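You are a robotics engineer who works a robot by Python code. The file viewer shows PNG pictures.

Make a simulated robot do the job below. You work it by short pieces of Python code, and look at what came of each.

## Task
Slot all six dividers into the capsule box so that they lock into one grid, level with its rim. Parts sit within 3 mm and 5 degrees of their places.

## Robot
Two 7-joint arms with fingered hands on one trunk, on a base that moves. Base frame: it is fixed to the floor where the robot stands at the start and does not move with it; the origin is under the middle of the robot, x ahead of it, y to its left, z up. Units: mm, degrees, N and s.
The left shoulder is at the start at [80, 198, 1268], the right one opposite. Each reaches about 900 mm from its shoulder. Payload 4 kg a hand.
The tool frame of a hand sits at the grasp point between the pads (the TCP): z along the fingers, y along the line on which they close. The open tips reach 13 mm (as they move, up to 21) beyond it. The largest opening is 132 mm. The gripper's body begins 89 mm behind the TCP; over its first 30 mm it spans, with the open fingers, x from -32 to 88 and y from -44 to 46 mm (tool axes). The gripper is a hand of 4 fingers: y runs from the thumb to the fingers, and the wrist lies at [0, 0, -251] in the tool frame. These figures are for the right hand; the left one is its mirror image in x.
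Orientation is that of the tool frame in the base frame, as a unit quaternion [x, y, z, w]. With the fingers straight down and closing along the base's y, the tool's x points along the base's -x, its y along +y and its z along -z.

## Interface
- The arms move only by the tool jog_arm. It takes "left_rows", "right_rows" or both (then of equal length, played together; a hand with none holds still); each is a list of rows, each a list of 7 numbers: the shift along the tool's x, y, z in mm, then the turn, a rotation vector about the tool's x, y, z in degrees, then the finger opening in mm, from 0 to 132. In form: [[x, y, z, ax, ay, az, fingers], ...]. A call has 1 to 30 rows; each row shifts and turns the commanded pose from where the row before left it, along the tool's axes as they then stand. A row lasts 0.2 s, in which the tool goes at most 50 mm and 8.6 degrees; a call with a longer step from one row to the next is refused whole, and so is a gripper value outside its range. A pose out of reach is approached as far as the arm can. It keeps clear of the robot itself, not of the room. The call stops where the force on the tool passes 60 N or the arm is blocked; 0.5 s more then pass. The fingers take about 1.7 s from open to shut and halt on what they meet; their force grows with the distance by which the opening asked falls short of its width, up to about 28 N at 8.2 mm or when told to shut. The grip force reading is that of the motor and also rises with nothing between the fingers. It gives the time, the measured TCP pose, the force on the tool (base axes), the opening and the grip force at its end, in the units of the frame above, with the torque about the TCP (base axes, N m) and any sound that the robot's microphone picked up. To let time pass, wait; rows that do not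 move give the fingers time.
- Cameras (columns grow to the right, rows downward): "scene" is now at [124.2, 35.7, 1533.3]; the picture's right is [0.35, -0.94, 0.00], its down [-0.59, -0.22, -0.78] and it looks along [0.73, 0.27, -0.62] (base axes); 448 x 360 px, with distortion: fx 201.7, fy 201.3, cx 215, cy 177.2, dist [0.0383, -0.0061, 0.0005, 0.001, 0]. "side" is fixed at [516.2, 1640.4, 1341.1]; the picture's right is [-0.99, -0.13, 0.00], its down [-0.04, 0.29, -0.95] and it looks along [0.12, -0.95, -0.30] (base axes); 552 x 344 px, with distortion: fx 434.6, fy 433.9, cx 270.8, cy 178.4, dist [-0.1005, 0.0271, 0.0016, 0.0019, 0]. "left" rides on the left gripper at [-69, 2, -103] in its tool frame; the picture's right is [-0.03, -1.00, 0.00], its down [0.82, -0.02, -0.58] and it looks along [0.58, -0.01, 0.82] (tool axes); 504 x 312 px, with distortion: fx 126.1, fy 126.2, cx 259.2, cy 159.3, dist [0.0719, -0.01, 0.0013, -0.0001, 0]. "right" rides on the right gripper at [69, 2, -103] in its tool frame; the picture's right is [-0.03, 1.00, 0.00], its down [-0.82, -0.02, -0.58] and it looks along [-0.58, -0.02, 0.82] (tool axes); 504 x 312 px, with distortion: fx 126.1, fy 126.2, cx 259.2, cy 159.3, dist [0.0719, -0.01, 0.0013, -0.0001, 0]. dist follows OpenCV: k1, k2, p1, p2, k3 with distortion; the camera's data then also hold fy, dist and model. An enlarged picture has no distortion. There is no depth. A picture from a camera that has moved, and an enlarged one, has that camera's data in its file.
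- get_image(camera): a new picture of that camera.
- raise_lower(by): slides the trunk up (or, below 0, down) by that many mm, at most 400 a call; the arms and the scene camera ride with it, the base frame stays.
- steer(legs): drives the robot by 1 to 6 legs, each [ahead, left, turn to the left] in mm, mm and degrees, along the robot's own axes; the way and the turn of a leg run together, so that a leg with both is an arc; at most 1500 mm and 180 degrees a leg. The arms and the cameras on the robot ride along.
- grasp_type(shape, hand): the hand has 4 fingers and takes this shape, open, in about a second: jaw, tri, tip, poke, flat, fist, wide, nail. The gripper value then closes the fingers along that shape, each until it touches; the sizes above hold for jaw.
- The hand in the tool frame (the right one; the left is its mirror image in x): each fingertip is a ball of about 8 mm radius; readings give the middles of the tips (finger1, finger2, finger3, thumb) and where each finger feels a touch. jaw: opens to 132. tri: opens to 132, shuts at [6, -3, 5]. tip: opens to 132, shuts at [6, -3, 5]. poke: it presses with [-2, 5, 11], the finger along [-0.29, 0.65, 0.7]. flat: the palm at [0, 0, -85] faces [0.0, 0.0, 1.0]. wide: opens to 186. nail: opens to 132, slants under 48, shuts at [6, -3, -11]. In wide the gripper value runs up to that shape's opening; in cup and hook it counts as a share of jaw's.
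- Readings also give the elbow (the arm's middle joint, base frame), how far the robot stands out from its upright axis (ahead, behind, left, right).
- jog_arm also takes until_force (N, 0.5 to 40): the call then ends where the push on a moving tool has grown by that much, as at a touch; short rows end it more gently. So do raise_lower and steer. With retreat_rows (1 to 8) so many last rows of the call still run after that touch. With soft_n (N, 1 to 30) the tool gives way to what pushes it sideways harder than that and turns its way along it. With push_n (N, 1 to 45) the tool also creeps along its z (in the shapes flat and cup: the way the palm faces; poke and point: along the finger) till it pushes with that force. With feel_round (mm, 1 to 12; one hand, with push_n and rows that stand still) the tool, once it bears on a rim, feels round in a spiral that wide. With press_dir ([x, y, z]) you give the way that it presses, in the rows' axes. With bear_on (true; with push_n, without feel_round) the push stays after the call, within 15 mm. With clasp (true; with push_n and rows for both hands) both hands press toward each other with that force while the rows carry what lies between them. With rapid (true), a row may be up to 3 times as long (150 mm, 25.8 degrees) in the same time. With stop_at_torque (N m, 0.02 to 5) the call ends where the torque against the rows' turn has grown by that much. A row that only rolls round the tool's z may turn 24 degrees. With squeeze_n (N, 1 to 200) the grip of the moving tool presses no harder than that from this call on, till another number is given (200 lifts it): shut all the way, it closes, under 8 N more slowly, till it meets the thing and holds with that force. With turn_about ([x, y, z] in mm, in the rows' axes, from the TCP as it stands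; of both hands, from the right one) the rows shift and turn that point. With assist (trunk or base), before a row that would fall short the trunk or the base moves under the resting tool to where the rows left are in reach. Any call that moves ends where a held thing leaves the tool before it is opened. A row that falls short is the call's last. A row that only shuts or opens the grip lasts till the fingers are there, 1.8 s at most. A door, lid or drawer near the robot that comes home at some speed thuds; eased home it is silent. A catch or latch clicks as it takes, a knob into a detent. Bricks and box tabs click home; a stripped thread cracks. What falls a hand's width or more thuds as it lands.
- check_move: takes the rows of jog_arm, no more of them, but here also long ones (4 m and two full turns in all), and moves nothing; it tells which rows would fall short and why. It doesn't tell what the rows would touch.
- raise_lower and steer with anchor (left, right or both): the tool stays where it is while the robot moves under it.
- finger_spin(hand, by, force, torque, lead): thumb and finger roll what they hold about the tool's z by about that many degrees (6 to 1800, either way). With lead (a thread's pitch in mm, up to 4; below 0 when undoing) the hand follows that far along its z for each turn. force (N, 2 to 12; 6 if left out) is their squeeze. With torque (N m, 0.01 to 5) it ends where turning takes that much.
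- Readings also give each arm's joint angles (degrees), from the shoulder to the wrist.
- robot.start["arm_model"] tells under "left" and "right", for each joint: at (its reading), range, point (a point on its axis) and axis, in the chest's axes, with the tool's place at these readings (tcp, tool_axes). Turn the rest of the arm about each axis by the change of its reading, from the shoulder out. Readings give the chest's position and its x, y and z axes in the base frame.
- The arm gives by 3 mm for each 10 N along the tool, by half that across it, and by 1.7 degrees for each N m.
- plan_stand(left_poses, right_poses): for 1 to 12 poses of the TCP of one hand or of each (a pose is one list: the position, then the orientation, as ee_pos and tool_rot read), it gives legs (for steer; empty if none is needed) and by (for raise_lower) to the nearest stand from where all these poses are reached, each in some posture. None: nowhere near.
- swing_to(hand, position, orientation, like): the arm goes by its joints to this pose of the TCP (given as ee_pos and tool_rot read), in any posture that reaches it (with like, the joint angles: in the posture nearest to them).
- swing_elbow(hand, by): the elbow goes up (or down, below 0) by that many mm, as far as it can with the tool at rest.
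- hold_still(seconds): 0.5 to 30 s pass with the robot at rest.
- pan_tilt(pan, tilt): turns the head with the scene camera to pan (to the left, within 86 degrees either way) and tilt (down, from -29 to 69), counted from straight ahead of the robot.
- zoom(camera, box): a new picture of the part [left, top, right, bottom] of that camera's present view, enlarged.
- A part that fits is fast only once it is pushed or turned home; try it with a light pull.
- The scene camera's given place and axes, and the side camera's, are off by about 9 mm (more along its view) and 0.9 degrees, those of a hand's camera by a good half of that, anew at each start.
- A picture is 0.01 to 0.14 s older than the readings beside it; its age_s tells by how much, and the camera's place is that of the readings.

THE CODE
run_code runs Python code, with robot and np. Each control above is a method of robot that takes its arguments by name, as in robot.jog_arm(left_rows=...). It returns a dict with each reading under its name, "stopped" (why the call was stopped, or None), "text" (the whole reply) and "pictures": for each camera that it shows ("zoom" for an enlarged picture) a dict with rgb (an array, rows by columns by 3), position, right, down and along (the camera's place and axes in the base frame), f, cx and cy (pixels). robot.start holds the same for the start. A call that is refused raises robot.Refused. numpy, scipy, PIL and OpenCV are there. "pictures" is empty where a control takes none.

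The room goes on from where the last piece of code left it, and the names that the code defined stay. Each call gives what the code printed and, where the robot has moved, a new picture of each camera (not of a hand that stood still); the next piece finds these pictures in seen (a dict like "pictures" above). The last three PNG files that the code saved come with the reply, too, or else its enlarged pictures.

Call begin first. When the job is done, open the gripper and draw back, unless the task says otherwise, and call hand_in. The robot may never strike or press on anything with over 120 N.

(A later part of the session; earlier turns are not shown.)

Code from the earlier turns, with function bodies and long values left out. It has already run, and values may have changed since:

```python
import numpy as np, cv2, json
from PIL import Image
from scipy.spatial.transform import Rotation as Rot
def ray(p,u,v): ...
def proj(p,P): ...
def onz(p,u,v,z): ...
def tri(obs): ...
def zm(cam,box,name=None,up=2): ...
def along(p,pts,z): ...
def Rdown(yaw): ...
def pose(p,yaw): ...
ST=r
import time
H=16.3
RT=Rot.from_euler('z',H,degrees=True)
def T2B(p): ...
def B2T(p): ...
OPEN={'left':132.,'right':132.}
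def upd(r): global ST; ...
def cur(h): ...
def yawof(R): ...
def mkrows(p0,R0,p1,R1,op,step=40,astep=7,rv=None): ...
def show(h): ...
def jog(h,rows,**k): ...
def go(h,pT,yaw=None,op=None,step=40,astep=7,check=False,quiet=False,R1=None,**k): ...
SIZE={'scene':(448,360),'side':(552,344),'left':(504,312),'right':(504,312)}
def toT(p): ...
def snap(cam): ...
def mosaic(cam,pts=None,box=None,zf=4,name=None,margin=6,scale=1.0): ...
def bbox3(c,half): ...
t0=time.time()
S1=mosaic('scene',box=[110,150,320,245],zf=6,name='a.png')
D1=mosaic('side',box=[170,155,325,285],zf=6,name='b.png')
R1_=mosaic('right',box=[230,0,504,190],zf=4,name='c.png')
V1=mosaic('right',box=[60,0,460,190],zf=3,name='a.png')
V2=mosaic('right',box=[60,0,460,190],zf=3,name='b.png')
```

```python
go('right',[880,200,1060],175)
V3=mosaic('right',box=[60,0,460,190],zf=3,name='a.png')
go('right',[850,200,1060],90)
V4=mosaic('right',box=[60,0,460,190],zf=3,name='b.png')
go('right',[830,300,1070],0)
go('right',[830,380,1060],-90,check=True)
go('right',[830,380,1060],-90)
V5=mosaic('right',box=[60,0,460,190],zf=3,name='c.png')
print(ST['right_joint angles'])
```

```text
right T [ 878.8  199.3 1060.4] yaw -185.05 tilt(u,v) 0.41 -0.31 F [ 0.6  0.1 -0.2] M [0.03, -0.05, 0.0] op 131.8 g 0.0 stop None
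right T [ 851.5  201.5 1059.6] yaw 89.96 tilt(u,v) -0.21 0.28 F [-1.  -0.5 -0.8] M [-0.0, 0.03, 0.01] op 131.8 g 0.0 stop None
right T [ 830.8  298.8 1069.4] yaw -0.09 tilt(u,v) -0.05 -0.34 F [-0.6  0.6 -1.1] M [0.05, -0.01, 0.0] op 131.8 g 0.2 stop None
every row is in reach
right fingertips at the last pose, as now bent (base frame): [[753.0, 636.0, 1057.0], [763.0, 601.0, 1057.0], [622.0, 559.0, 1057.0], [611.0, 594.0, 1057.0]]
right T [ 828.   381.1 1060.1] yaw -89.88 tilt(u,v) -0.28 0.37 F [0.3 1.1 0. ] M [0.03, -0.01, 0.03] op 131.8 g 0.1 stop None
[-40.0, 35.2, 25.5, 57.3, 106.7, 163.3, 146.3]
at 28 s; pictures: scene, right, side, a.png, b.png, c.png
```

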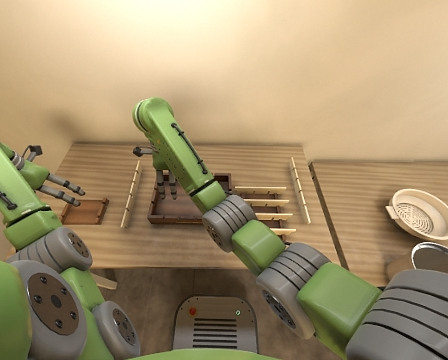

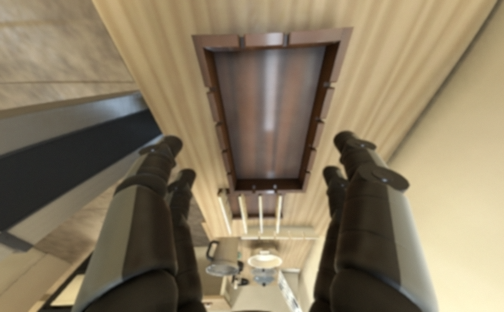

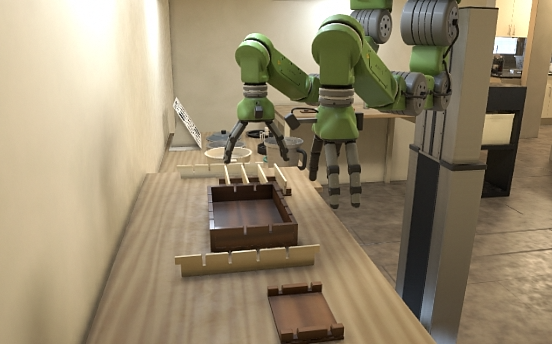

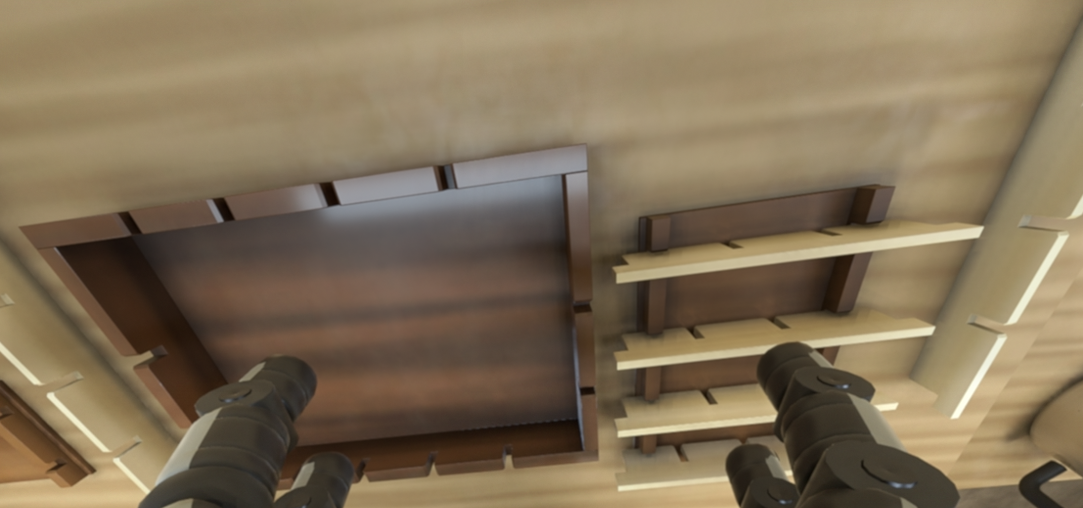

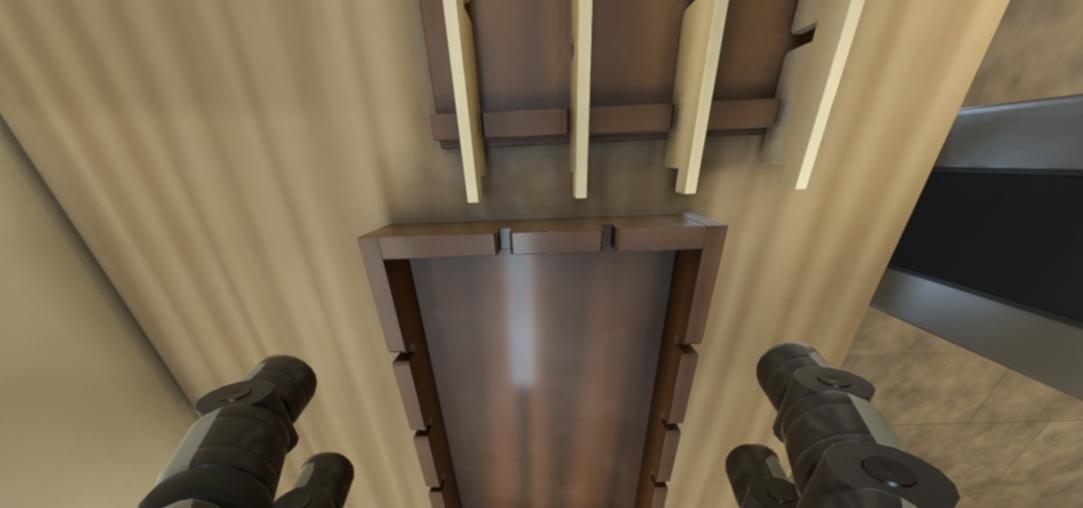

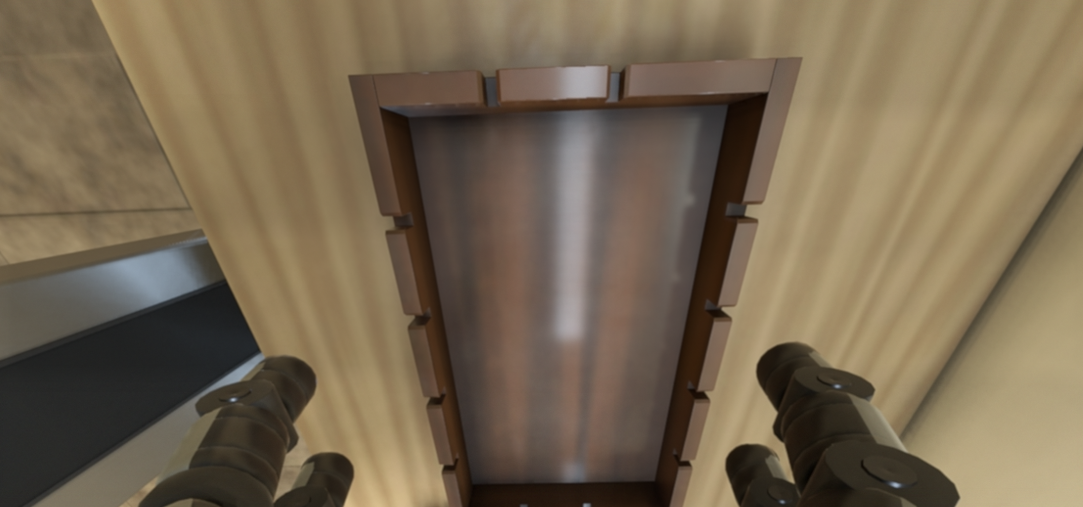

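```python
from scipy.optimize import least_squares
PICS=dict(S1=S1,D1=D1,R1=R1_,V1=V1,V2=V2,V3=V3,V4=V4,V5=V5)
OBS={'S1':dict(FL=(273,124),FR=(720,129),NL=(211,400),NR=(730,406),s1L=(759,465),s1R=(1109,468),s2L=(753,374),s2R=(1088,376),s3L=(749,289),s3R=(1069,292),s4L=(745,213),s4R=(1052,215),RF=(1085,34),RN=(1189,424),LF=(163,52),LN=(58,451)),
'D1':dict(FL=(245,450),NL=(775,416),FR=(229,188),NR=(641,168),s1L=(701,160),s1R=(636,53),s2R=(538,57),s3R=(438,61),s4R=(338,65),RF=(45,67),RN=(566,45),LF=(31,616),LN=(905,542)),
'R1':dict(FR=(689,511),s3R=(279,229),s3L=(848,202),s4R=(268,387),s4L=(742,370),RF=(137,658)),
'V1':dict(NR=(478,216),NL=(1063,194),FR=(507,489),s1R=(41,157),s1L=(436,138),s2R=(117,275),s2L=(455,261),s3R=(174,363),s3L=(469,353),s4L=(480,425),RN=(5,229)),
'V2':dict(FR=(381,379),NR=(678,370),s4L=(473,355),s3L=(559,352),s2L=(646,350),s1L=(734,347)),
'V3':dict(FR=(586,144),FL=(20,227),NR=(598,461),s4L=(616,278),s4R=(981,232),s3L=(616,365),s3R=(933,330),s2L=(617,434),s2R=(897,407),s1L=(618,488),RN=(955,417)),
'V4':dict(FR=(358,238),NR=(727,225),s4L=(473,202),s3L=(580,198),s2L=(690,193),s1L=(801,189)),
'V5':dict(NL=(349,75),FL=(802,57))}
CAL={c:np.zeros(6) for c in SIZE}
def corr(p,e=None):
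    if e is None: e=CAL[p['cam']]
    M=np.stack([p['right'],p['down'],p['along']],1)
    U,_,Vt=np.linalg.svd(M); M=U@Vt
    M2=M@Rot.from_rotvec(e[3:],degrees=True).as_matrix()
    q=dict(p); q['position']=p['position']+M@e[:3]; q['right'],q['down'],q['along']=M2.T
    return q
names=sorted({k for o in OBS.values() for k in o})
P0=np.array([tri([(PICS[v],*o[n]) for v,o in OBS.items() if n in o])[0] for n in names])
cams=['right','scene','side']
def res(x):
    e={c:x[6*i:6*i+6] for i,c in enumerate(cams)}; P=x[18:].reshape(-1,3); out=[]
    for v,o in OBS.items():
        q=corr(PICS[v],e[PICS[v]['cam']])
        out+=list((proj(q,[P[names.index(n)] for n in o])-np.array(list(o.values()))).ravel())
    for c in cams: out+=list(e[c]/np.array([5,5,5,.5,.5,.5])/(0.6 if c=='right' else 1.2))
    return np.array(out)
s=least_squares(res,np.r_[np.zeros(18),P0.ravel()],loss='soft_l1')
np.set_printoptions(precision=2,suppress=True)
for i,c in enumerate(cams): CAL[c]=s.x[6*i:6*i+6]; print(c,CAL[c])
PT=dict(zip(names,s.x[18:].reshape(-1,3)))
for n in names: print(n,PT[n])
print('rms',np.sqrt(np.mean(s.fun[:-18]**2)),np.abs(s.fun[:-18]).max())
```

```text
right [ 1.43 -1.44  2.3   0.54 -0.13  0.04]
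scene [-0.92 -3.93 -5.29 -0.49 -0.59 -0.96]
side [ 1.92 -0.33 -7.4  -0.34 -0.09 -0.08]
FL [954.   488.49 918.7 ]
FR [955.06 165.38 919.67]
LF [1031.08  589.99  905.68]
LN [711.49 580.16 905.71]
NL [741.53 487.9  918.83]
NR [742.78 164.29 919.21]
RF [1062.65 -122.56  906.3 ]
RN [ 742.67 -125.31  905.98]
s1L [706.86 147.61 916.69]
s1R [708.66 -64.24 916.39]
s2L [766.35 148.42 917.  ]
s2R [768.27 -62.66 917.2 ]
s3L [826.53 148.92 917.58]
s3R [828.73 -63.58 915.82]
s4L [886.28 149.34 917.44]
s4R [887.86 -61.97 917.17]
rms 0.8268994383526059 5.845571389307281
at 28 s; pictures: none, as the robot has not moved
```

```python
def rectify(p,O,ex,ey,xr,yr,s=4,grid=10):
    q=corr(p); xs=np.arange(xr[0],xr[1],1/s); ys=np.arange(yr[1],yr[0],-1/s)
    X,Y=np.meshgrid(xs,ys); P=np.array(O)+X.reshape(-1,1)*ex+Y.reshape(-1,1)*ey
    uv=proj(q,P).astype(np.float32)
    im=cv2.remap(q['rgb'],uv[:,0].reshape(X.shape),uv[:,1].reshape(X.shape),cv2.INTER_CUBIC)
    if grid:
        for x in np.arange(np.ceil(xr[0]/grid)*grid,xr[1],grid):
            for y in np.arange(np.ceil(yr[0]/grid)*grid,yr[1],grid):
                cv2.circle(im,(int(round((x-xr[0])*s)),int(round((yr[1]-y)*s))),1,(255,0,0) if x or y else (0,0,255),-1)
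    return im
Z=np.array([0,0,1.])
def unit(v): v=np.array(v,float); return v/np.linalg.norm(v)
ex=unit(PT['LN']-PT['LF']); n=np.cross(Z,ex); n*=np.sign(n[1])
i1=rectify(D1,(PT['LN']+PT['LF'])/2+3*n,ex,Z,(-170,170),(-60,10))
ex=unit(PT['NL']-PT['FL'])
i2=rectify(D1,(PT['NL']+PT['FL'])/2,ex,Z,(-170,170),(-70,10))
ex=unit(PT['s1R']-PT['s1L'])
i3=rectify(S1,(PT['s1R']+PT['s1L'])/2-[3,0,0],ex,Z,(-170,170),(-60,10))
ex=unit(PT['NR']-PT['NL'])
i4=rectify(S1,(PT['NR']+PT['NL'])/2,ex,Z,(-170,170),(-70,10))
Image.fromarray(np.vstack([i1,i2,i3,i4])).save('a.png')
```

```text
at 28 s; pictures: a.png
```

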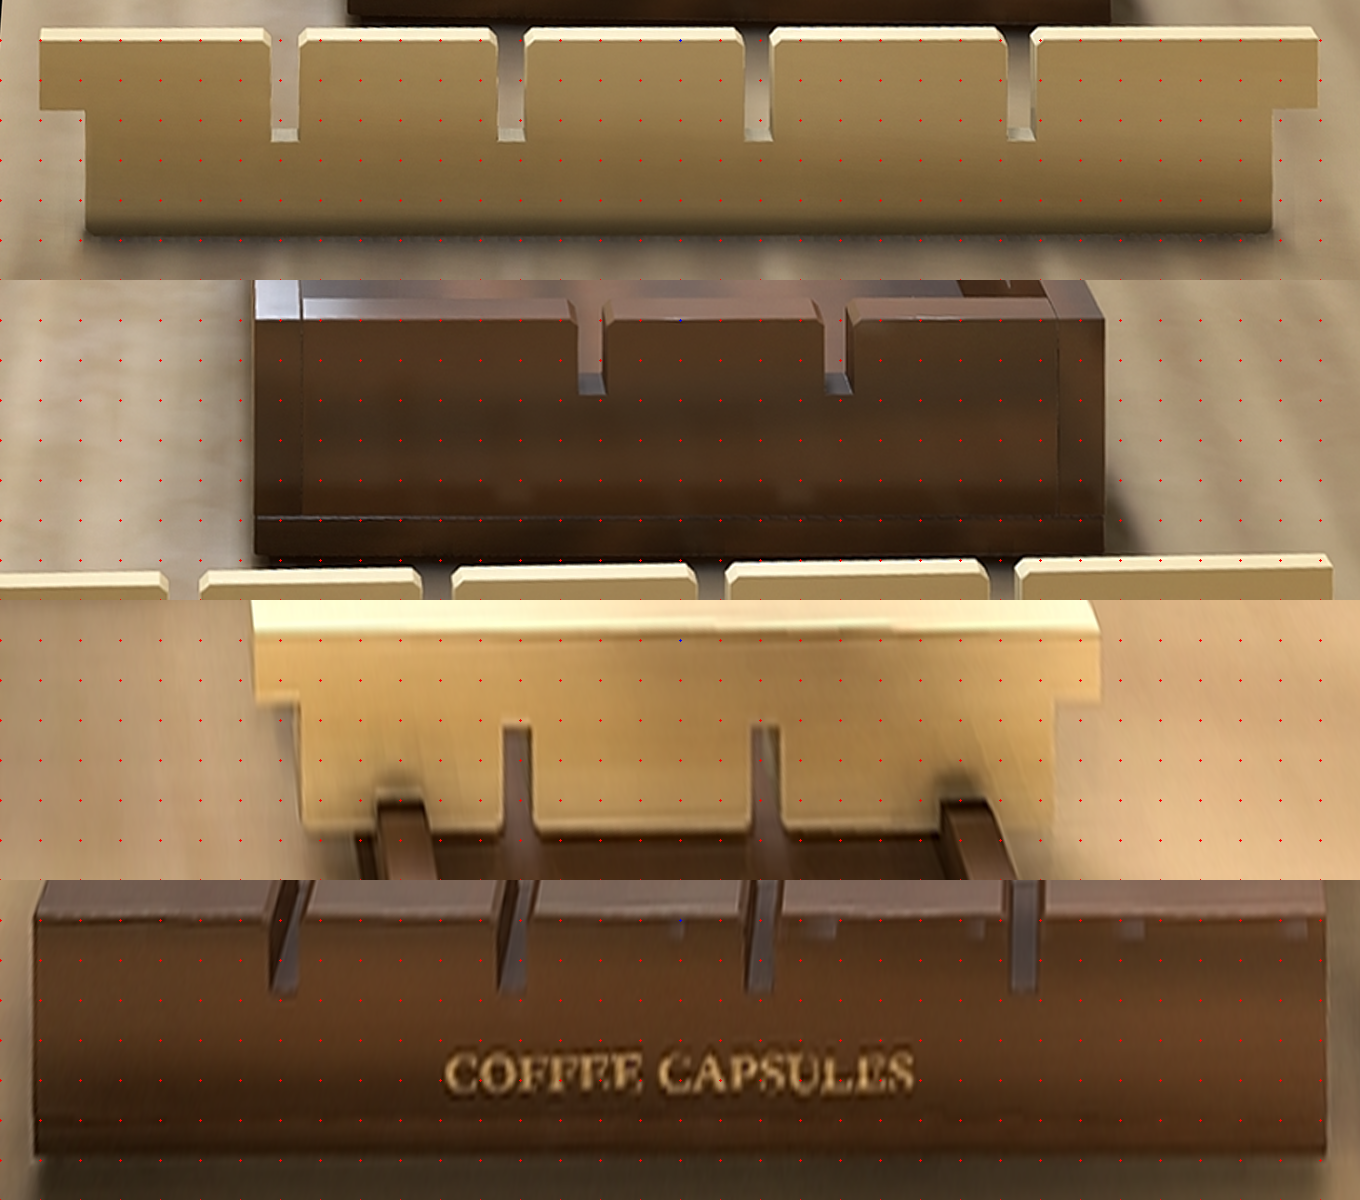

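```python
from scipy import ndimage as ndi
from scipy.spatial import cKDTree
DIM=dict(W=212.4,L=323.,t=12.,Hb=59.,nd=18.5,sw=7.,ch=2.,th=6.,Ll=319.4,Lb=296.8,Ls=209.,Sb=186.4,tab=17.7,Hd=48.5,sd=25.,a1=-98.75,a2=-42.25,a3=19.75,a4=85.5,b1=-39.7,b2=22.)
def topnotch(xs,d,D):
    o=[];w=D['sw']/2;c=D['ch']
    for x in xs: o+=[(x-w-c,0),(x-w,-c),(x-w,-d),(x+w,-d),(x+w,-c),(x+w+c,0)]
    return o
def profile(kind,D):
    A_=[D['a1'],D['a2'],D['a3'],D['a4']];B_=[D['b1'],D['b2']];c=D['ch'];h=D['Hd'];w=D['sw']/2
    if kind=='long':
        l,b=D['Ll']/2,D['Lb']/2
        return np.array([(-l,0)]+topnotch(A_,D['sd'],D)+[(l,0),(l,-D['tab']),(b,-D['tab']),(b,-h+c),(b-c,-h),(-b+c,-h),(-b,-h+c),(-b,-D['tab']),(-l,-D['tab'])])
    if kind=='short':
        l,b=D['Ls']/2,D['Sb']/2;o=[]
        for x in B_[::-1]: o+=[(x+w+c,-h),(x+w,-h+c),(x+w,-h+D['sd']),(x-w,-h+D['sd']),(x-w,-h+c),(x-w-c,-h)]
        return np.array([(-l,0),(l,0),(l,-D['tab']),(b,-D['tab']),(b,-h+c),(b-c,-h)]+o+[(-b+c,-h),(-b,-h+c),(-b,-D['tab']),(-l,-D['tab'])])
    if kind=='wl':
        l=D['L']/2; return np.array([(-l,0)]+topnotch(A_,D['nd'],D)+[(l,0),(l,-D['Hb']),(-l,-D['Hb'])])
    if kind=='ws':
        l=D['W']/2-D['t']; return np.array([(-l,0)]+topnotch(B_,D['nd'],D)+[(l,0),(l,-D['Hb']),(-l,-D['Hb'])])
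    if kind=='floor':
        l=D['L']/2-D['t']; return np.array([(-l,-49.5),(l,-49.5),(l,-D['Hb']),(-l,-D['Hb'])])
Rm90=Rot.from_euler('z',-90,degrees=True).as_matrix()
def prisms(kind,D):
    # (profile kind, R local, y0,y1). box frame: x = away from the robot, y = left
    if kind in('long','short'): return [(kind,np.eye(3),-D['th']/2,D['th']/2)]
    W,L,t=D['W']/2,D['L']/2,D['t']
    return [('wl',Rm90,W-t,W),('wl',Rm90,-W,-W+t),('ws',np.eye(3),L-t,L),('ws',np.eye(3),-L,-L+t),('floor',Rm90,-W+t,W-t)]
def edges(kind,D):
    E=[]
    for k,R,y0,y1 in prisms(kind,D):
        if k=='floor': continue
        p=profile(k,D); q=np.roll(p,-1,0); n=len(p)
        f=lambda a,y:np.c_[a[:,0],np.full(n,y),a[:,1]]@R.T
        e=[np.stack([f(p,y0),f(q,y0)],1),np.stack([f(p,y1),f(q,y1)],1),np.stack([f(p,y0),f(p,y1)],1)]
        if k=='ws':
            keep=np.ones(n,bool); keep[[n-3,n-1]]=False; k2=np.ones(n,bool); k2[[0,n-3,n-2,n-1]]=False
            e=[e[0][keep],e[1][keep],e[2][k2]]
        E+=e
    return np.concatenate(E)
def PR(x): # pose: u,v,z,yaw,pitch(about local y),roll(about local x)
    return np.array(x[:3],float),Rot.from_euler('ZYX',x[3:6],degrees=True).as_matrix()
_mask={}
def pmask(k):
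    if k not in _mask:
        p=profile(k,DIM); lo=p.min(0)-1; m=np.zeros(tuple(((p.max(0)+1-lo)*5).astype(int)[::-1]+1),np.uint8)
        cv2.fillPoly(m,[np.round((p-lo)*5*16).astype(np.int32)],1,shift=4); m=cv2.erode(m,np.ones((5,5),np.uint8)); _mask[k]=(lo,p.max(0)+1,m)
    return _mask[k]
def hidden(P,C,objs):
    hid=np.zeros(len(P),bool)
    for kind,x in objs.values():
        t,R=PR(x)
        for k,Rl,y0,y1 in prisms(kind,DIM):
            a=(P-t)@R@Rl; c=(C-t)@R@Rl; d=c-a; d[np.abs(d)<1e-9]=1e-9
            lo,hi,m=pmask(k); L3=np.array([lo[0],y0+.2,lo[1]]);H3=np.array([hi[0],y1-.2,hi[1]])
            t0=(L3-a)/d;t1=(H3-a)/d; tn=np.maximum(np.minimum(t0,t1).max(1),0); tf=np.minimum(np.maximum(t0,t1).min(1),1)
            i=np.where(tf>tn)[0]
            if not len(i): continue
            ts=tn[i,None]+(tf-tn)[i,None]*np.linspace(0,1,16)
            X=a[i,None,:]+ts[...,None]*d[i,None,:]
            ix=np.clip(np.round((X[...,0]-lo[0])*5).astype(int),0,m.shape[1]-1);iz=np.clip(np.round((X[...,2]-lo[1])*5).astype(int),0,m.shape[0]-1)
            hid[i]|=m[iz,ix].any(1)
    return hid
def samples(q,objs,ds=2.):
    out=[]
    for name,(kind,x) in objs.items():
        E=edges(kind,DIM); ln=np.linalg.norm(E[:,1]-E[:,0],axis=1); ei=[];tt=[]
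        for i,l in enumerate(ln):
            if l<3.5: continue
            n=max(1,int((l-2)/ds)); ei+=[i]*n; tt+=list((1+(np.arange(n)+.5)*(l-2)/n)/l)
        ei=np.array(ei);tt=np.array(tt); t,R=PR(x)
        P=(E[ei,0]+tt[:,None]*(E[ei,1]-E[ei,0]))@R.T+t; Td=((E[ei,1]-E[ei,0])/ln[ei,None])@R.T
        ok=((P-q['position'])@q['along']>20)
        uv=proj(q,P); h,w=q['rgb'].shape[:2]
        ok&=(uv[:,0]>8)&(uv[:,0]<w-8)&(uv[:,1]>8)&(uv[:,1]<h-8)
        ok[ok]&=~hidden(P[ok],q['position'],objs)
        tg=proj(q,P+.1*Td)-uv; tg/=np.linalg.norm(tg,axis=1)[:,None]+1e-12
        out.append((name,ei[ok],tt[ok],uv[ok],tg[ok]))
    return out
def match(q,objs,which,R=4,thr=4,sep=3.0):
    S=samples(q,objs); img=q['rgb'].astype(np.float32); M=[]
    alluv=np.concatenate([s[3] for s in S]); alltg=np.concatenate([s[4] for s in S]); 
    if not len(alluv): return M
    tree=cKDTree(alluv)
    for name,ei,tt,uv,tg in S:
        if name not in which or not len(ei): continue
        nr=np.c_[-tg[:,1],tg[:,0]]; os_=np.arange(-R-1.5,R+1.51,.25)
        prof=0
        for k in(-1.5,0,1.5):
            X=(uv[:,None,:]+os_[None,:,None]*nr[:,None,:]+k*tg[:,None,:]).astype(np.float32)
            prof=prof+cv2.remap(img,X[...,0],X[...,1],cv2.INTER_LINEAR,borderMode=cv2.BORDER_REPLICATE)/3
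        g=np.linalg.norm(ndi.gaussian_filter1d(prof,2.5,axis=1,order=1),axis=2)*4
        pk=np.zeros_like(g,bool); pk[:,1:-1]=(g[:,1:-1]>g[:,:-2])&(g[:,1:-1]>=g[:,2:]); pk[:,np.abs(os_)>R]=False
        sc=np.where(pk&(g>thr),np.sqrt(g)*np.exp(-(os_/R)**2*1.5),0); j=sc.argmax(1); ii=np.arange(len(j)); ok=sc[ii,j]>0
        j=np.clip(j,1,len(os_)-2); a,b,c=g[ii,j-1],g[ii,j],g[ii,j+1]; off=os_[j]+.25*np.clip(.5*(a-c)/(a-2*b+c-1e-9),-1,1)
        for i,nb in enumerate(tree.query_ball_point(uv,sep+3)):
            d=np.abs((alluv[nb]-uv[i])@nr[i]); par=np.abs(alltg[nb]@tg[i])>.9
            if (par&(d>.6)&(d<sep)).any(): ok[i]=False
        M.append((name,ei[ok],tt[ok],(uv+off[:,None]*nr)[ok],nr[ok],np.clip(b[ok]/15,0.2,1)**.5))
    return M
def overlay(p,objs,name=None,up=1,crop=None):
    q=corr(p,p.get('e')); im=q['rgb']
    if up!=1: im=cv2.resize(im,None,fx=up,fy=up,interpolation=cv2.INTER_CUBIC)
    im=im.copy()
    for nm,ei,tt,uv,tg in samples(q,objs,ds=2.5):
        for u,v in (uv+.5)*up-.5: cv2.circle(im,(int(u*16),int(v*16)),10,(0,255,255) if nm=='box' else (255,0,0),-1,cv2.LINE_AA,4)
    if crop: im=im[crop[1]*up:crop[3]*up,crop[0]*up:crop[2]*up]
    if name: Image.fromarray(im).save(name)
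    return im
def lp(a,b):
    d=PT[b]-PT[a]; return np.r_[(PT[a]+PT[b])/2,np.degrees(np.arctan2(d[1],d[0])),0,0]
OBJ={'box':('box',np.r_[(PT['FL']+PT['FR']+PT['NL']+PT['NR'])/4,0.22,0,0]),'LL':('long',lp('LF','LN')),'LR':('long',lp('RF','RN')),
 's1':('short',lp('s1L','s1R')),'s2':('short',lp('s2R','s2L')),'s3':('short',lp('s3L','s3R')),'s4':('short',lp('s4R','s4L'))}
for k in('LL','LR'): OBJ[k][1][2]=908
for k in('s1','s2','s3','s4'): OBJ[k][1][2]=918
overlay(S1,OBJ,'a.png');overlay(D1,OBJ,'b.png');overlay(V3,OBJ,'c.png');
```

```text
at 28 s; pictures: a.png, b.png, c.png
```

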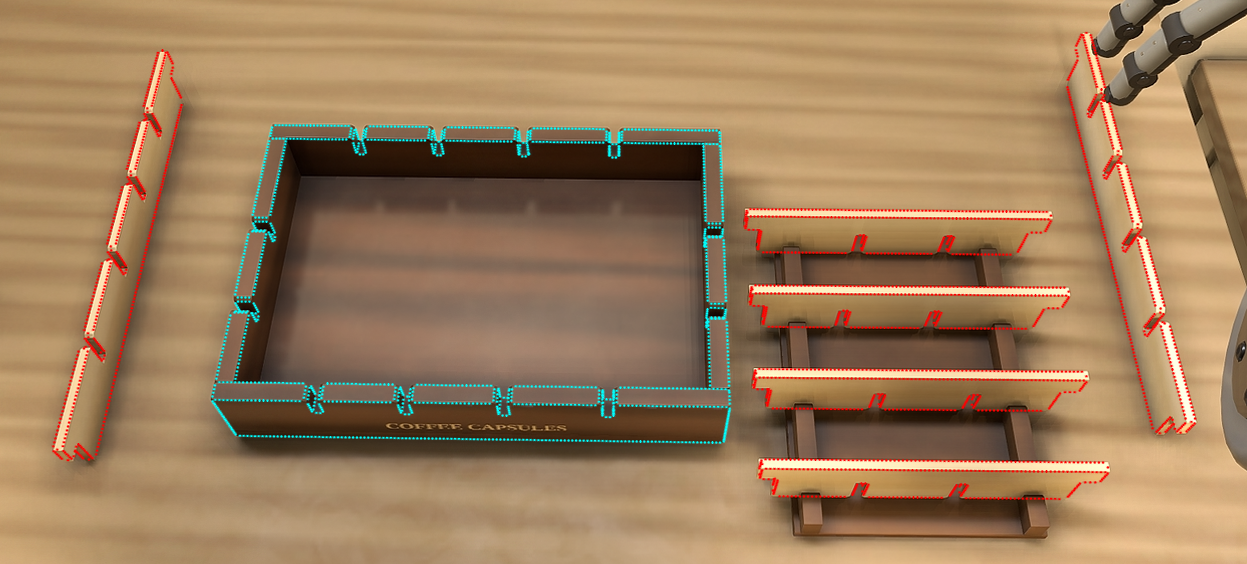

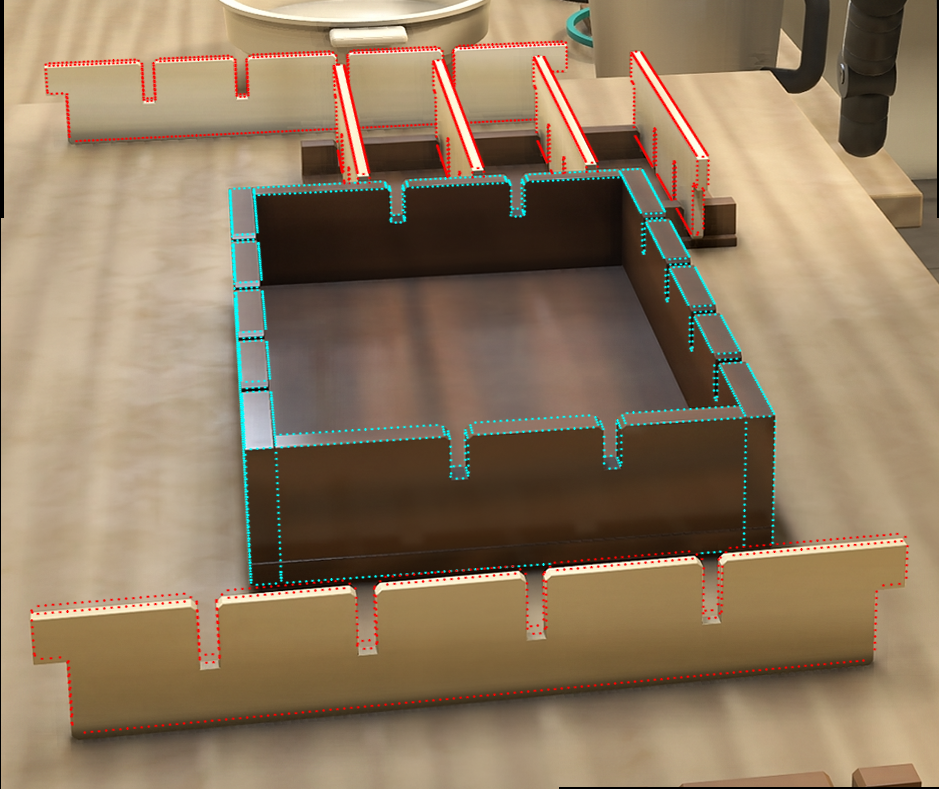

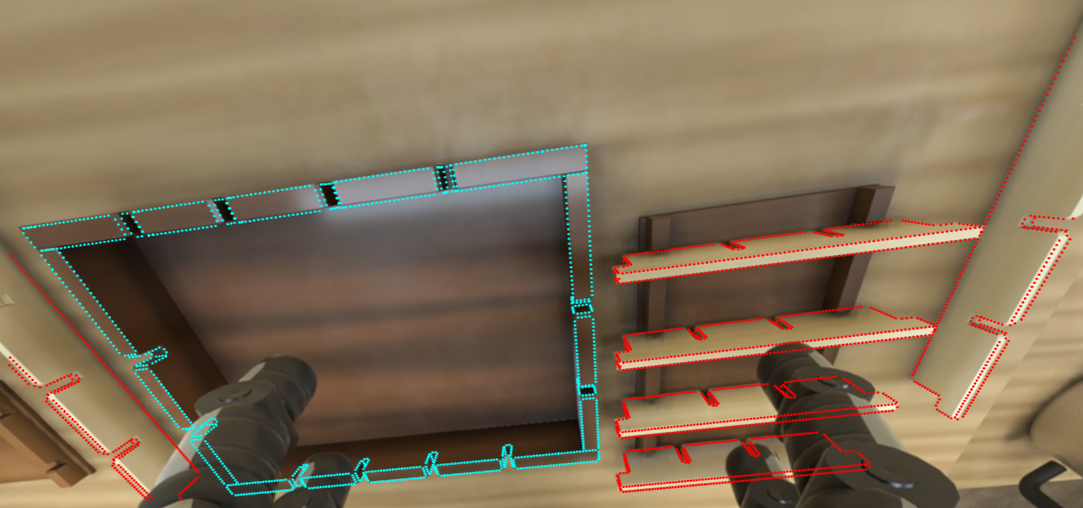

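```python
def fit(pics,objs,free,use=None,dims=(),cams=(),pv=None,Rs=(5,3,2,2),prior=None,verbose=True):
    # free: {obj:[indices]}, pv: per-view sigma (mm,deg) or None
    use=use or list(free); 
    for p in pics: p.setdefault('de',np.zeros(6))
    x00={k:objs[k][1].copy() for k in free}
    for R in Rs:
        Ms=[match(corr(p,CAL[p['cam']]+p['de']),objs,use,R=R) for p in pics]
        x0=np.concatenate([objs[k][1][free[k]] for k in free]+[[DIM[d] for d in dims]]+[CAL[c] for c in cams]+([p['de'] for p in pics] if pv else []))
        def unpack(x):
            i=0;O={k:v[1].copy() for k,v in objs.items()}
            for k in free: O[k][free[k]]=x[i:i+len(free[k])]; i+=len(free[k])
            D=dict(DIM)
            for d in dims: D[d]=x[i]; i+=1
            Cc=dict(CAL)
            for c in cams: Cc[c]=x[i:i+6]; i+=6
            de=[x[i+6*j:i+6*j+6] for j in range(len(pics))] if pv else [p['de'] for p in pics]
            return O,D,Cc,de
        E0={k:edges(k,DIM) for k in('box','long','short')}
        nres=sum(len(m[1]) for M in Ms for m in M)
        def res(x):
            O,D,Cc,de=unpack(x); E={k:edges(k,D) for k in E0} if dims else E0; out=[]
            prs={k:PR(O[k]) for k in use}
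            for p,M,d in zip(pics,Ms,de):
                q=corr(p,Cc[p['cam']]+d)
                for name,ei,tt,uv,nr,w in M:
                    if not len(ei): continue
                    e=E[objs[name][0]]; t,Rm=prs[name]
                    r=((proj(q,(e[ei,0]+tt[:,None]*(e[ei,1]-e[ei,0]))@Rm.T+t)-uv)*nr).sum(1)/.6
                    out.append(w*np.sign(r)*np.sqrt(np.log1p(r*r))*.4)
            for c in cams: out.append(Cc[c]/np.array([5,5,5,.5,.5,.5]))
            if pv:
                for p,d in zip(pics,de):
                    s_=pv[p['cam']] if isinstance(pv,dict) else pv
                    out.append(d/np.repeat(s_,3))
            for k in free: out.append((O[k]-x00[k])/np.array(prior if prior is not None else [5,5,5,2,2,3]))
            for d in dims: out.append([(D[d]-DIM[d])/1.])
            return np.concatenate(out)
        s=least_squares(res,x0,diff_step=None,max_nfev=12,x_scale='jac')
        O,D,Cc,de=unpack(s.x)
        for k in free: objs[k]=(objs[k][0],O[k])
        if dims: DIM.update(D); _mask.clear()
        CAL.update(Cc)
        for p,d in zip(pics,de): p['de']=d.copy()
    for p in pics: p['e']=CAL[p['cam']]+p['de']
    if verbose:
        try: sd=np.sqrt(np.diag(np.linalg.inv(s.jac.T@s.jac)))
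        except Exception: sd=np.zeros(len(x0))
        i=0
        for k in free:
            print(k,objs[k][1],'sd',sd[i:i+len(free[k])],'n',[sum(len(m[1]) for m in M if m[0]==k) for M in Ms]); i+=len(free[k])
        print('res',round(float(np.sqrt(np.mean(s.fun[:nres]**2))/.4),2))
for k in('LL','LR'): OBJ[k][1][2]=906.5
t0=time.time()
fr={k:[0,1,2,3] for k in OBJ}
for k in('s1','s2','s3','s4'): fr[k]=[0,1,2,3,5]
fit(list(PICS.values()),OBJ,fr,dims=list(DIM),cams=['right','scene','side'],pv=(.3,.08),Rs=(4,3,2))
print(time.time()-t0,{k:round(v,2) for k,v in DIM.items()},CAL)
for k,p in PICS.items(): print(k,p['de'])
```

```text
box [848.13 326.08 919.52   0.22   0.     0.  ] sd [0.23 0.2  1.59 0.06] n [1331, 1164, 397, 1133, 632, 958, 885, 945]
LL [ 871.01  583.93  906.32 -178.15    0.      0.  ] sd [0.46 0.4  1.59 0.07] n [568, 534, 0, 300, 0, 238, 0, 0]
LR [ 902.61 -123.6   906.03 -179.58    0.      0.  ] sd [0.35 0.3  1.59 0.06] n [575, 259, 267, 276, 0, 294, 0, 0]
s1 [707.72  42.59 917.23 -89.5    0.     0.03] sd [0.24 0.26 1.59 0.06 0.08] n [367, 344, 0, 239, 269, 205, 131, 0]
s2 [767.43  43.25 917.32  90.48   0.     0.11] sd [0.22 0.23 1.59 0.06 0.07] n [369, 226, 158, 337, 295, 241, 125, 0]
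s3 [827.13  43.72 917.38 -89.51   0.     0.2 ] sd [0.2  0.22 1.59 0.06 0.07] n [356, 209, 388, 376, 85, 338, 123, 0]
s4 [886.91  44.31 917.42  90.5    0.     0.  ] sd [0.21 0.21 1.59 0.06 0.07] n [342, 189, 373, 260, 289, 361, 139, 0]
res 0.46
35.28511166572571 {'W': np.float64(212.62), 'L': np.float64(322.59), 't': np.float64(11.75), 'Hb': np.float64(59.22), 'nd': np.float64(19.0), 'sw': np.float64(7.11), 'ch': np.float64(1.89), 'th': np.float64(5.97), 'Ll': np.float64(319.73), 'Lb': np.float64(297.01), 'Ls': np.float64(210.55), 'Sb': np.float64(187.51), 'tab': np.float64(17.46), 'Hd': np.float64(49.1), 'sd': np.float64(25.43), 'a1': np.float64(-98.56), 'a2': np.float64(-41.85), 'a3': np.float64(19.88), 'a4': np.float64(85.68), 'b1': np.float64(-39.9), 'b2': np.float64(21.86)} {'scene': array([ 1.67,  0.59, -3.17, -0.23, -0.72, -0.88]), 'side': array([ 2.65, -2.5 , -5.35, -0.42, -0.1 , -0.04]), 'left': array([0., 0., 0., 0., 0., 0.]), 'right': array([ 1.59, -1.86,  2.54,  0.42, -0.1 ,  0.04])}
S1 [ 0.01  0.   -0.01 -0.01 -0.02 -0.02]
D1 [ 0.01 -0.01 -0.02 -0.01 -0.   -0.  ]
R1 [ 0.02 -0.17  0.05  0.09  0.05  0.01]
V1 [ 0.28 -0.3   0.27  0.08 -0.01 -0.05]
V2 [-0.06 -0.29 -0.05  0.04 -0.06  0.14]
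V3 [-0.03  0.05 -0.   -0.06 -0.   -0.1 ]
V4 [-0.2   0.06  0.2  -0.02 -0.02  0.02]
V5 [-0.01  0.64 -0.46 -0.12  0.04 -0.03]
at 28 s; pictures: none, as the robot has not moved
```

```python
def grip(h,op,n=1,**k):
    OPEN[h]=float(op); r=jog(h,[[0,0,0,0,0,0,float(op)]]*n,**k); show(h); return r
ims=[]
for op in (40,20,6):
    grip('right',op,2); print(ST['right_fingertips'])
    p=B2T(cur('right')[0])
    m=mosaic('side',pts=bbox3(p+[0,0,50],[70,20,70]),zf=6); ims.append(m['rgb'][:380,:400])
    m2=mosaic('scene',pts=bbox3(p+[0,0,30],[30,50,50]),zf=6)
print([i.shape for i in ims])
hh=min(i.shape[0] for i in ims)
Image.fromarray(np.hstack([i[:hh] for i in ims])).save('a.png')
Image.fromarray(m2['rgb']).save('b.png')
m3=mosaic('right',box=[180,80,340,230],zf=4,name='c.png')
```

```text
right T [ 828.85  382.44 1060.6 ] yaw -89.79 tilt(u,v) -0.28 0.37 F [-0.06 -0.19  1.  ] M [-0.0, 0.03, 0.01] op 40.2 g 0.1 stop None
[[17.9, 26.9, 5.0], [-18.1, 27.0, 4.7], [-18.3, -26.6, 4.4], [17.9, -28.0, 5.0]]
right T [ 828.88  382.54 1060.6 ] yaw -89.79 tilt(u,v) -0.28 0.37 F [ 0.48 -0.87  0.3 ] M [0.01, -0.01, 0.01] op 20.2 g 0.0 stop None
[[18.4, 17.7, 5.1], [-18.0, 17.8, 5.8], [-17.6, -17.2, 5.2], [18.4, -17.1, 4.6]]
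right T [ 828.88  382.54 1060.6 ] yaw -89.79 tilt(u,v) -0.28 0.37 F [-0.44  0.65 -0.5 ] M [0.02, 0.02, 0.03] op 6.8 g 0.0 stop None
[[17.2, 11.0, 5.3], [-18.4, 10.5, 4.5], [-18.0, -11.2, 5.0], [17.5, -10.4, 5.7]]
[(380, 400, 3), (380, 400, 3), (380, 400, 3)]
at 33 s; pictures: scene, right, side, a.png, b.png, c.png
```

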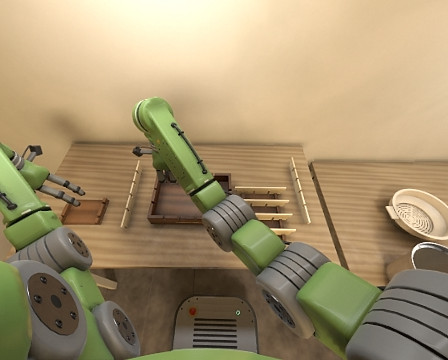

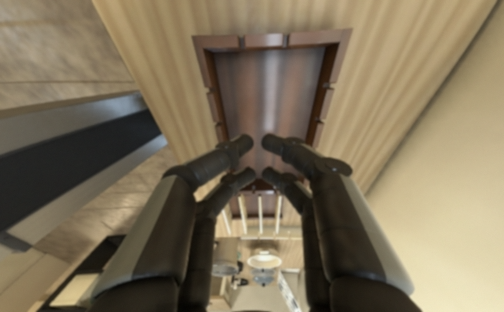

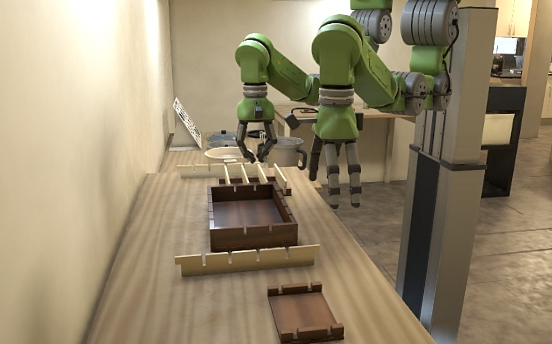

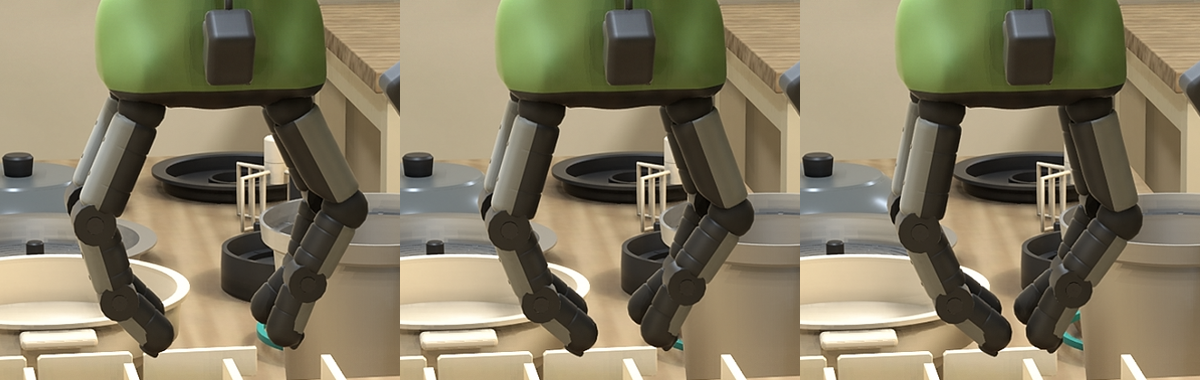

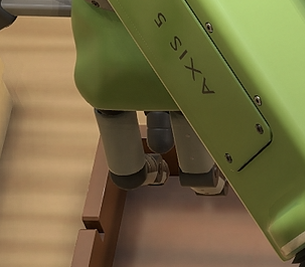

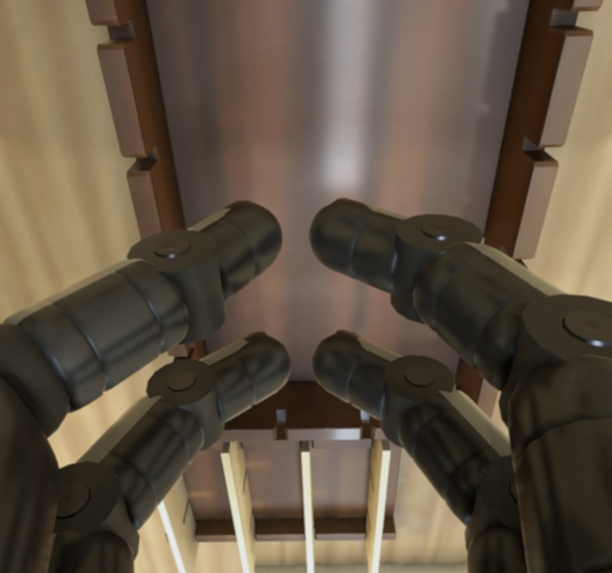

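```python
def tipsT(h):
    p,R=cur(h); return B2T(p+R.apply(np.array(ST[h+'_fingertips'])))
print(proj(corr(m3),tipsT('right')), 'seen near (341,230),(251,232) far (340,358),(264,359)')
q=corr(m3); print('ball r px',8*q['f']/((tipsT('right')-q['position'])@q['along']))
OPEN['right']=40.
go('right',[850,130,1060],0)
def grasp_pose(k,lx,depth,flip=False):
    t,R=PR(OBJ[k][1]); P=t+R@[lx,0,-depth+5]
    return P
P=grasp_pose('LR',-11,12); print(P)
go('right',P+[0,0,90],0.42)
go('right',P+[0,0,35],0.42)
go('right',P+[0,0,35],0.42)
m=mosaic('right',box=[170,0,350,230],zf=4)
O2={k:(v[0],v[1].copy()) for k,v in OBJ.items()}
overlay(m,O2,'a.png');
```

```text
[[335.96 227.74]
 [332.95 347.95]
 [253.03 347.33]
 [243.83 228.08]] seen near (341,230),(251,232) far (340,358),(264,359)
ball r px [34.53 29.52 29.42 34.39]
right T [ 848.85  126.96 1062.6 ] yaw 0.14 tilt(u,v) 0.19 -0.26 F [ 0.49 -0.46  0.5 ] M [-0.02, -0.02, 0.0] op 40.1 g 0.0 stop None
[ 913.61 -123.52  899.03]
right T [ 911.16 -122.45  987.5 ] yaw 0.03 tilt(u,v) 0.24 0.08 F [-0.07  0.12  1.  ] M [0.02, -0.02, 0.06] op 40.1 g 0.1 stop None
right T [ 915.79 -123.7   934.6 ] yaw 0.49 tilt(u,v) -0.32 0.16 F [-0.11 -0.38 -0.1 ] M [0.02, -0.01, 0.01] op 40.1 g 0.1 stop None
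right T [ 914.11 -122.69  933.7 ] yaw 0.50 tilt(u,v) -0.23 0.03 F [ 0.04 -0.22  0.1 ] M [0.02, 0.01, -0.01] op 40.1 g 0.0 stop None
at 40 s; pictures: scene, right, side, a.png
```

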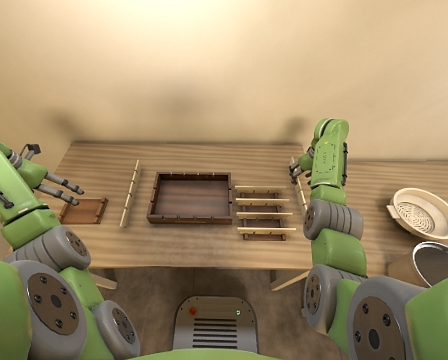

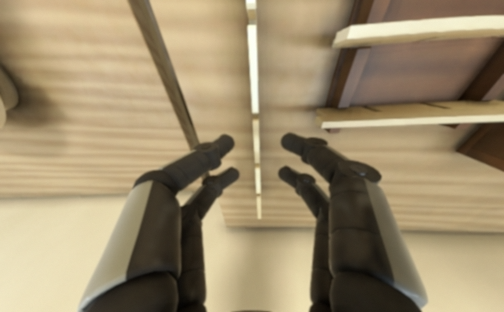

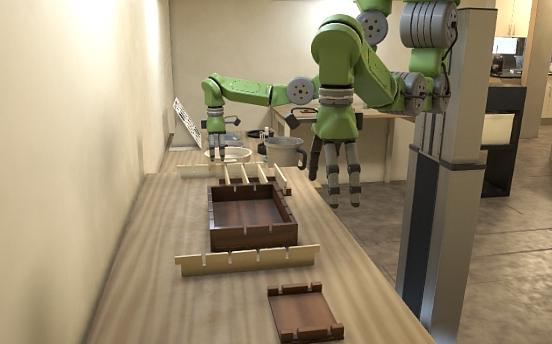

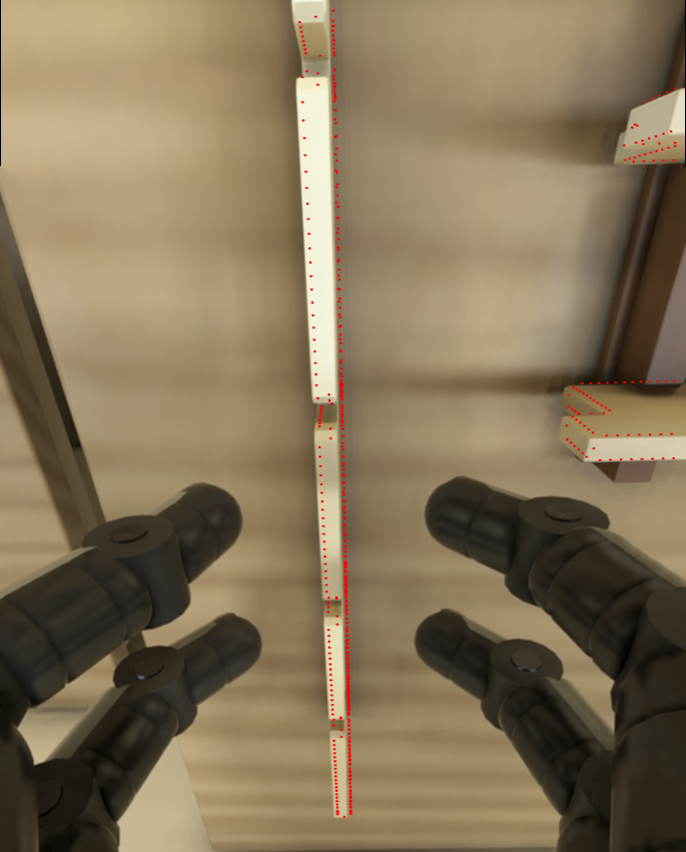

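```python
print(ST['right_fingertips'])
print(proj(corr(m),tipsT('right')))
print(proj(m,tipsT('right')))
p,R=m['hand']; q=corr(m)
print(R.inv().apply(m['position']-p),R.inv().apply(q['position']-p),R.inv().apply(m['along'])*100,R.inv().apply(m['right'])*100)
p,R=m3['hand']
print(R.inv().apply(m3['position']-p),R.inv().apply(m3['along'])*100,R.inv().apply(m3['right'])*100)
for v in (V1,V2,V3,V4,V5,R1_):
    p,R=v['hand']; print(R.inv().apply(v['position']-p),R.inv().apply(v['along'])*100,R.inv().apply(v['right'])*100)
m_=dict(m); fit([m_],O2,{'LR':[0,1,3]},use=['LR'],Rs=(8,5,3,2))
```

```text
[[18.7, 27.9, 5.1], [-17.4, 28.2, 5.3], [-18.1, -26.7, 5.2], [19.0, -28.4, 5.0]]
[[455.35 498.71]
 [442.28 621.14]
 [239.57 627.32]
 [209.43 503.41]]
[[458.95 488.98]
 [445.2  610.14]
 [246.22 616.13]
 [217.96 493.36]]
[  69.26    1.41 -103.63] [  69.27    3.   -100.48] [-57.79  -1.39  81.59] [-2.42 99.97 -0.01]
[  70.18    3.21 -103.57] [-58.07  -1.33  81.4 ] [-2.54 99.96 -0.18]
[  69.25    1.81 -103.7 ] [-57.68  -1.56  81.68] [-2.57 99.97  0.09]
[  68.34    1.37 -104.12] [-57.7   -1.4   81.66] [-2.18 99.97  0.17]
[  71.06    1.42 -103.86] [-57.84  -1.47  81.56] [-2.56 99.97 -0.02]
[  70.15    2.44 -104.53] [-57.8   -1.66  81.59] [-2.32 99.98  0.39]
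[  70.22    2.6  -102.77] [-58.04  -1.36  81.43] [-2.55 99.97 -0.16]
[  68.69    2.76 -103.68] [-57.9   -1.75  81.52] [-2.49 99.97  0.38]
LR [ 903.13 -124.89  906.03 -179.73    0.      0.  ] sd [0.13 0.04 0.03] n [176]
res 0.37
at 40 s; pictures: none, as the robot has not moved
```

```python
HE={'right':(np.array([69.6,2.1,-103.7]),np.array([-57.84,-1.5,81.56]),np.array([-2.45,99.97,0.07]))}
HE['left']=(HE['right'][0]*[-1,1,1],HE['right'][1]*[-1,1,1],-HE['right'][2]*[-1,1,1])
def handof(m,withde=True):
    t,al,rt=HE[m['cam']]; al=unit(al); rt=unit(rt-al*(rt@al)); Mt=np.stack([rt,np.cross(al,rt),al],1)
    q=corr(m,m.get('de',np.zeros(6)) if withde else np.zeros(6)); Mc=np.stack([q['right'],q['down'],q['along']],1)
    R=Mc@Mt.T; return q['position']-R@t,R
def rel(h,d=(0,0,0),rv=(0,0,0),op=None,step=40,astep=7,quiet=False,tail=0,**k):
    p0,R0=cur(h)
    if op is not None: OPEN[h]=float(op)
    rows=mkrows(p0,R0,p0+T2B(d),None,OPEN[h],step,astep,rv=np.radians(T2B(rv)))
    rows+=[[0,0,0,0,0,0,OPEN[h]]]*tail
    r=jog(h,rows,**k)
    if not quiet: show(h)
    return r
def copyO(O): return {k:(v[0],v[1].copy()) for k,v in O.items()}
def inhand(m,x):
    p,R=handof(m); t,Ro=PR(x); return R.T@(t-p),R.T@Ro
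def rep_grasp(m,x):
    p,R=handof(m); t,Ro=PR(x)
    loc=Ro.T@(p-t); ax=Ro.T@R[:,0]; az=Ro.T@R[:,2]
    dy=np.degrees(np.arctan(ax[1]/ax[0]))
    print('TCP in part frame',loc,'yaw %.2f'%dy,'tool z in part',np.degrees(az[:2])); return loc,dy
rep_grasp(m_,O2['LR'][1])
rel('right',[0,-1.5,-34.5],step=12,until_force=4)
m=mosaic('right',box=[170,0,350,230],zf=4)
O2=copyO(OBJ); fit([m],O2,{'LR':[0,1,2,3]},use=['LR'],Rs=(10,6,3,2)); overlay(m,O2,'a.png'); rep_grasp(m,O2['LR'][1])
```

```text
TCP in part frame [-11.27  -1.6   27.55] yaw 0.25 tool z in part [ 0.26 -0.09]
right T [ 914.63 -124.82  899.6 ] yaw 0.61 tilt(u,v) 0.24 0.08 F [-0.21 -0.36  0.  ] M [0.0, -0.02, 0.01] op 40.1 g 0.0 stop None
LR [ 903.55 -126.04  905.45 -179.73    0.      0.  ] sd [0.15 0.03 0.24 0.03] n [174]
res 0.49
TCP in part frame [-11.55  -0.24  -5.87] yaw 0.24 tool z in part [-0.15  0.03]
at 42 s; pictures: scene, right, side, a.png
```

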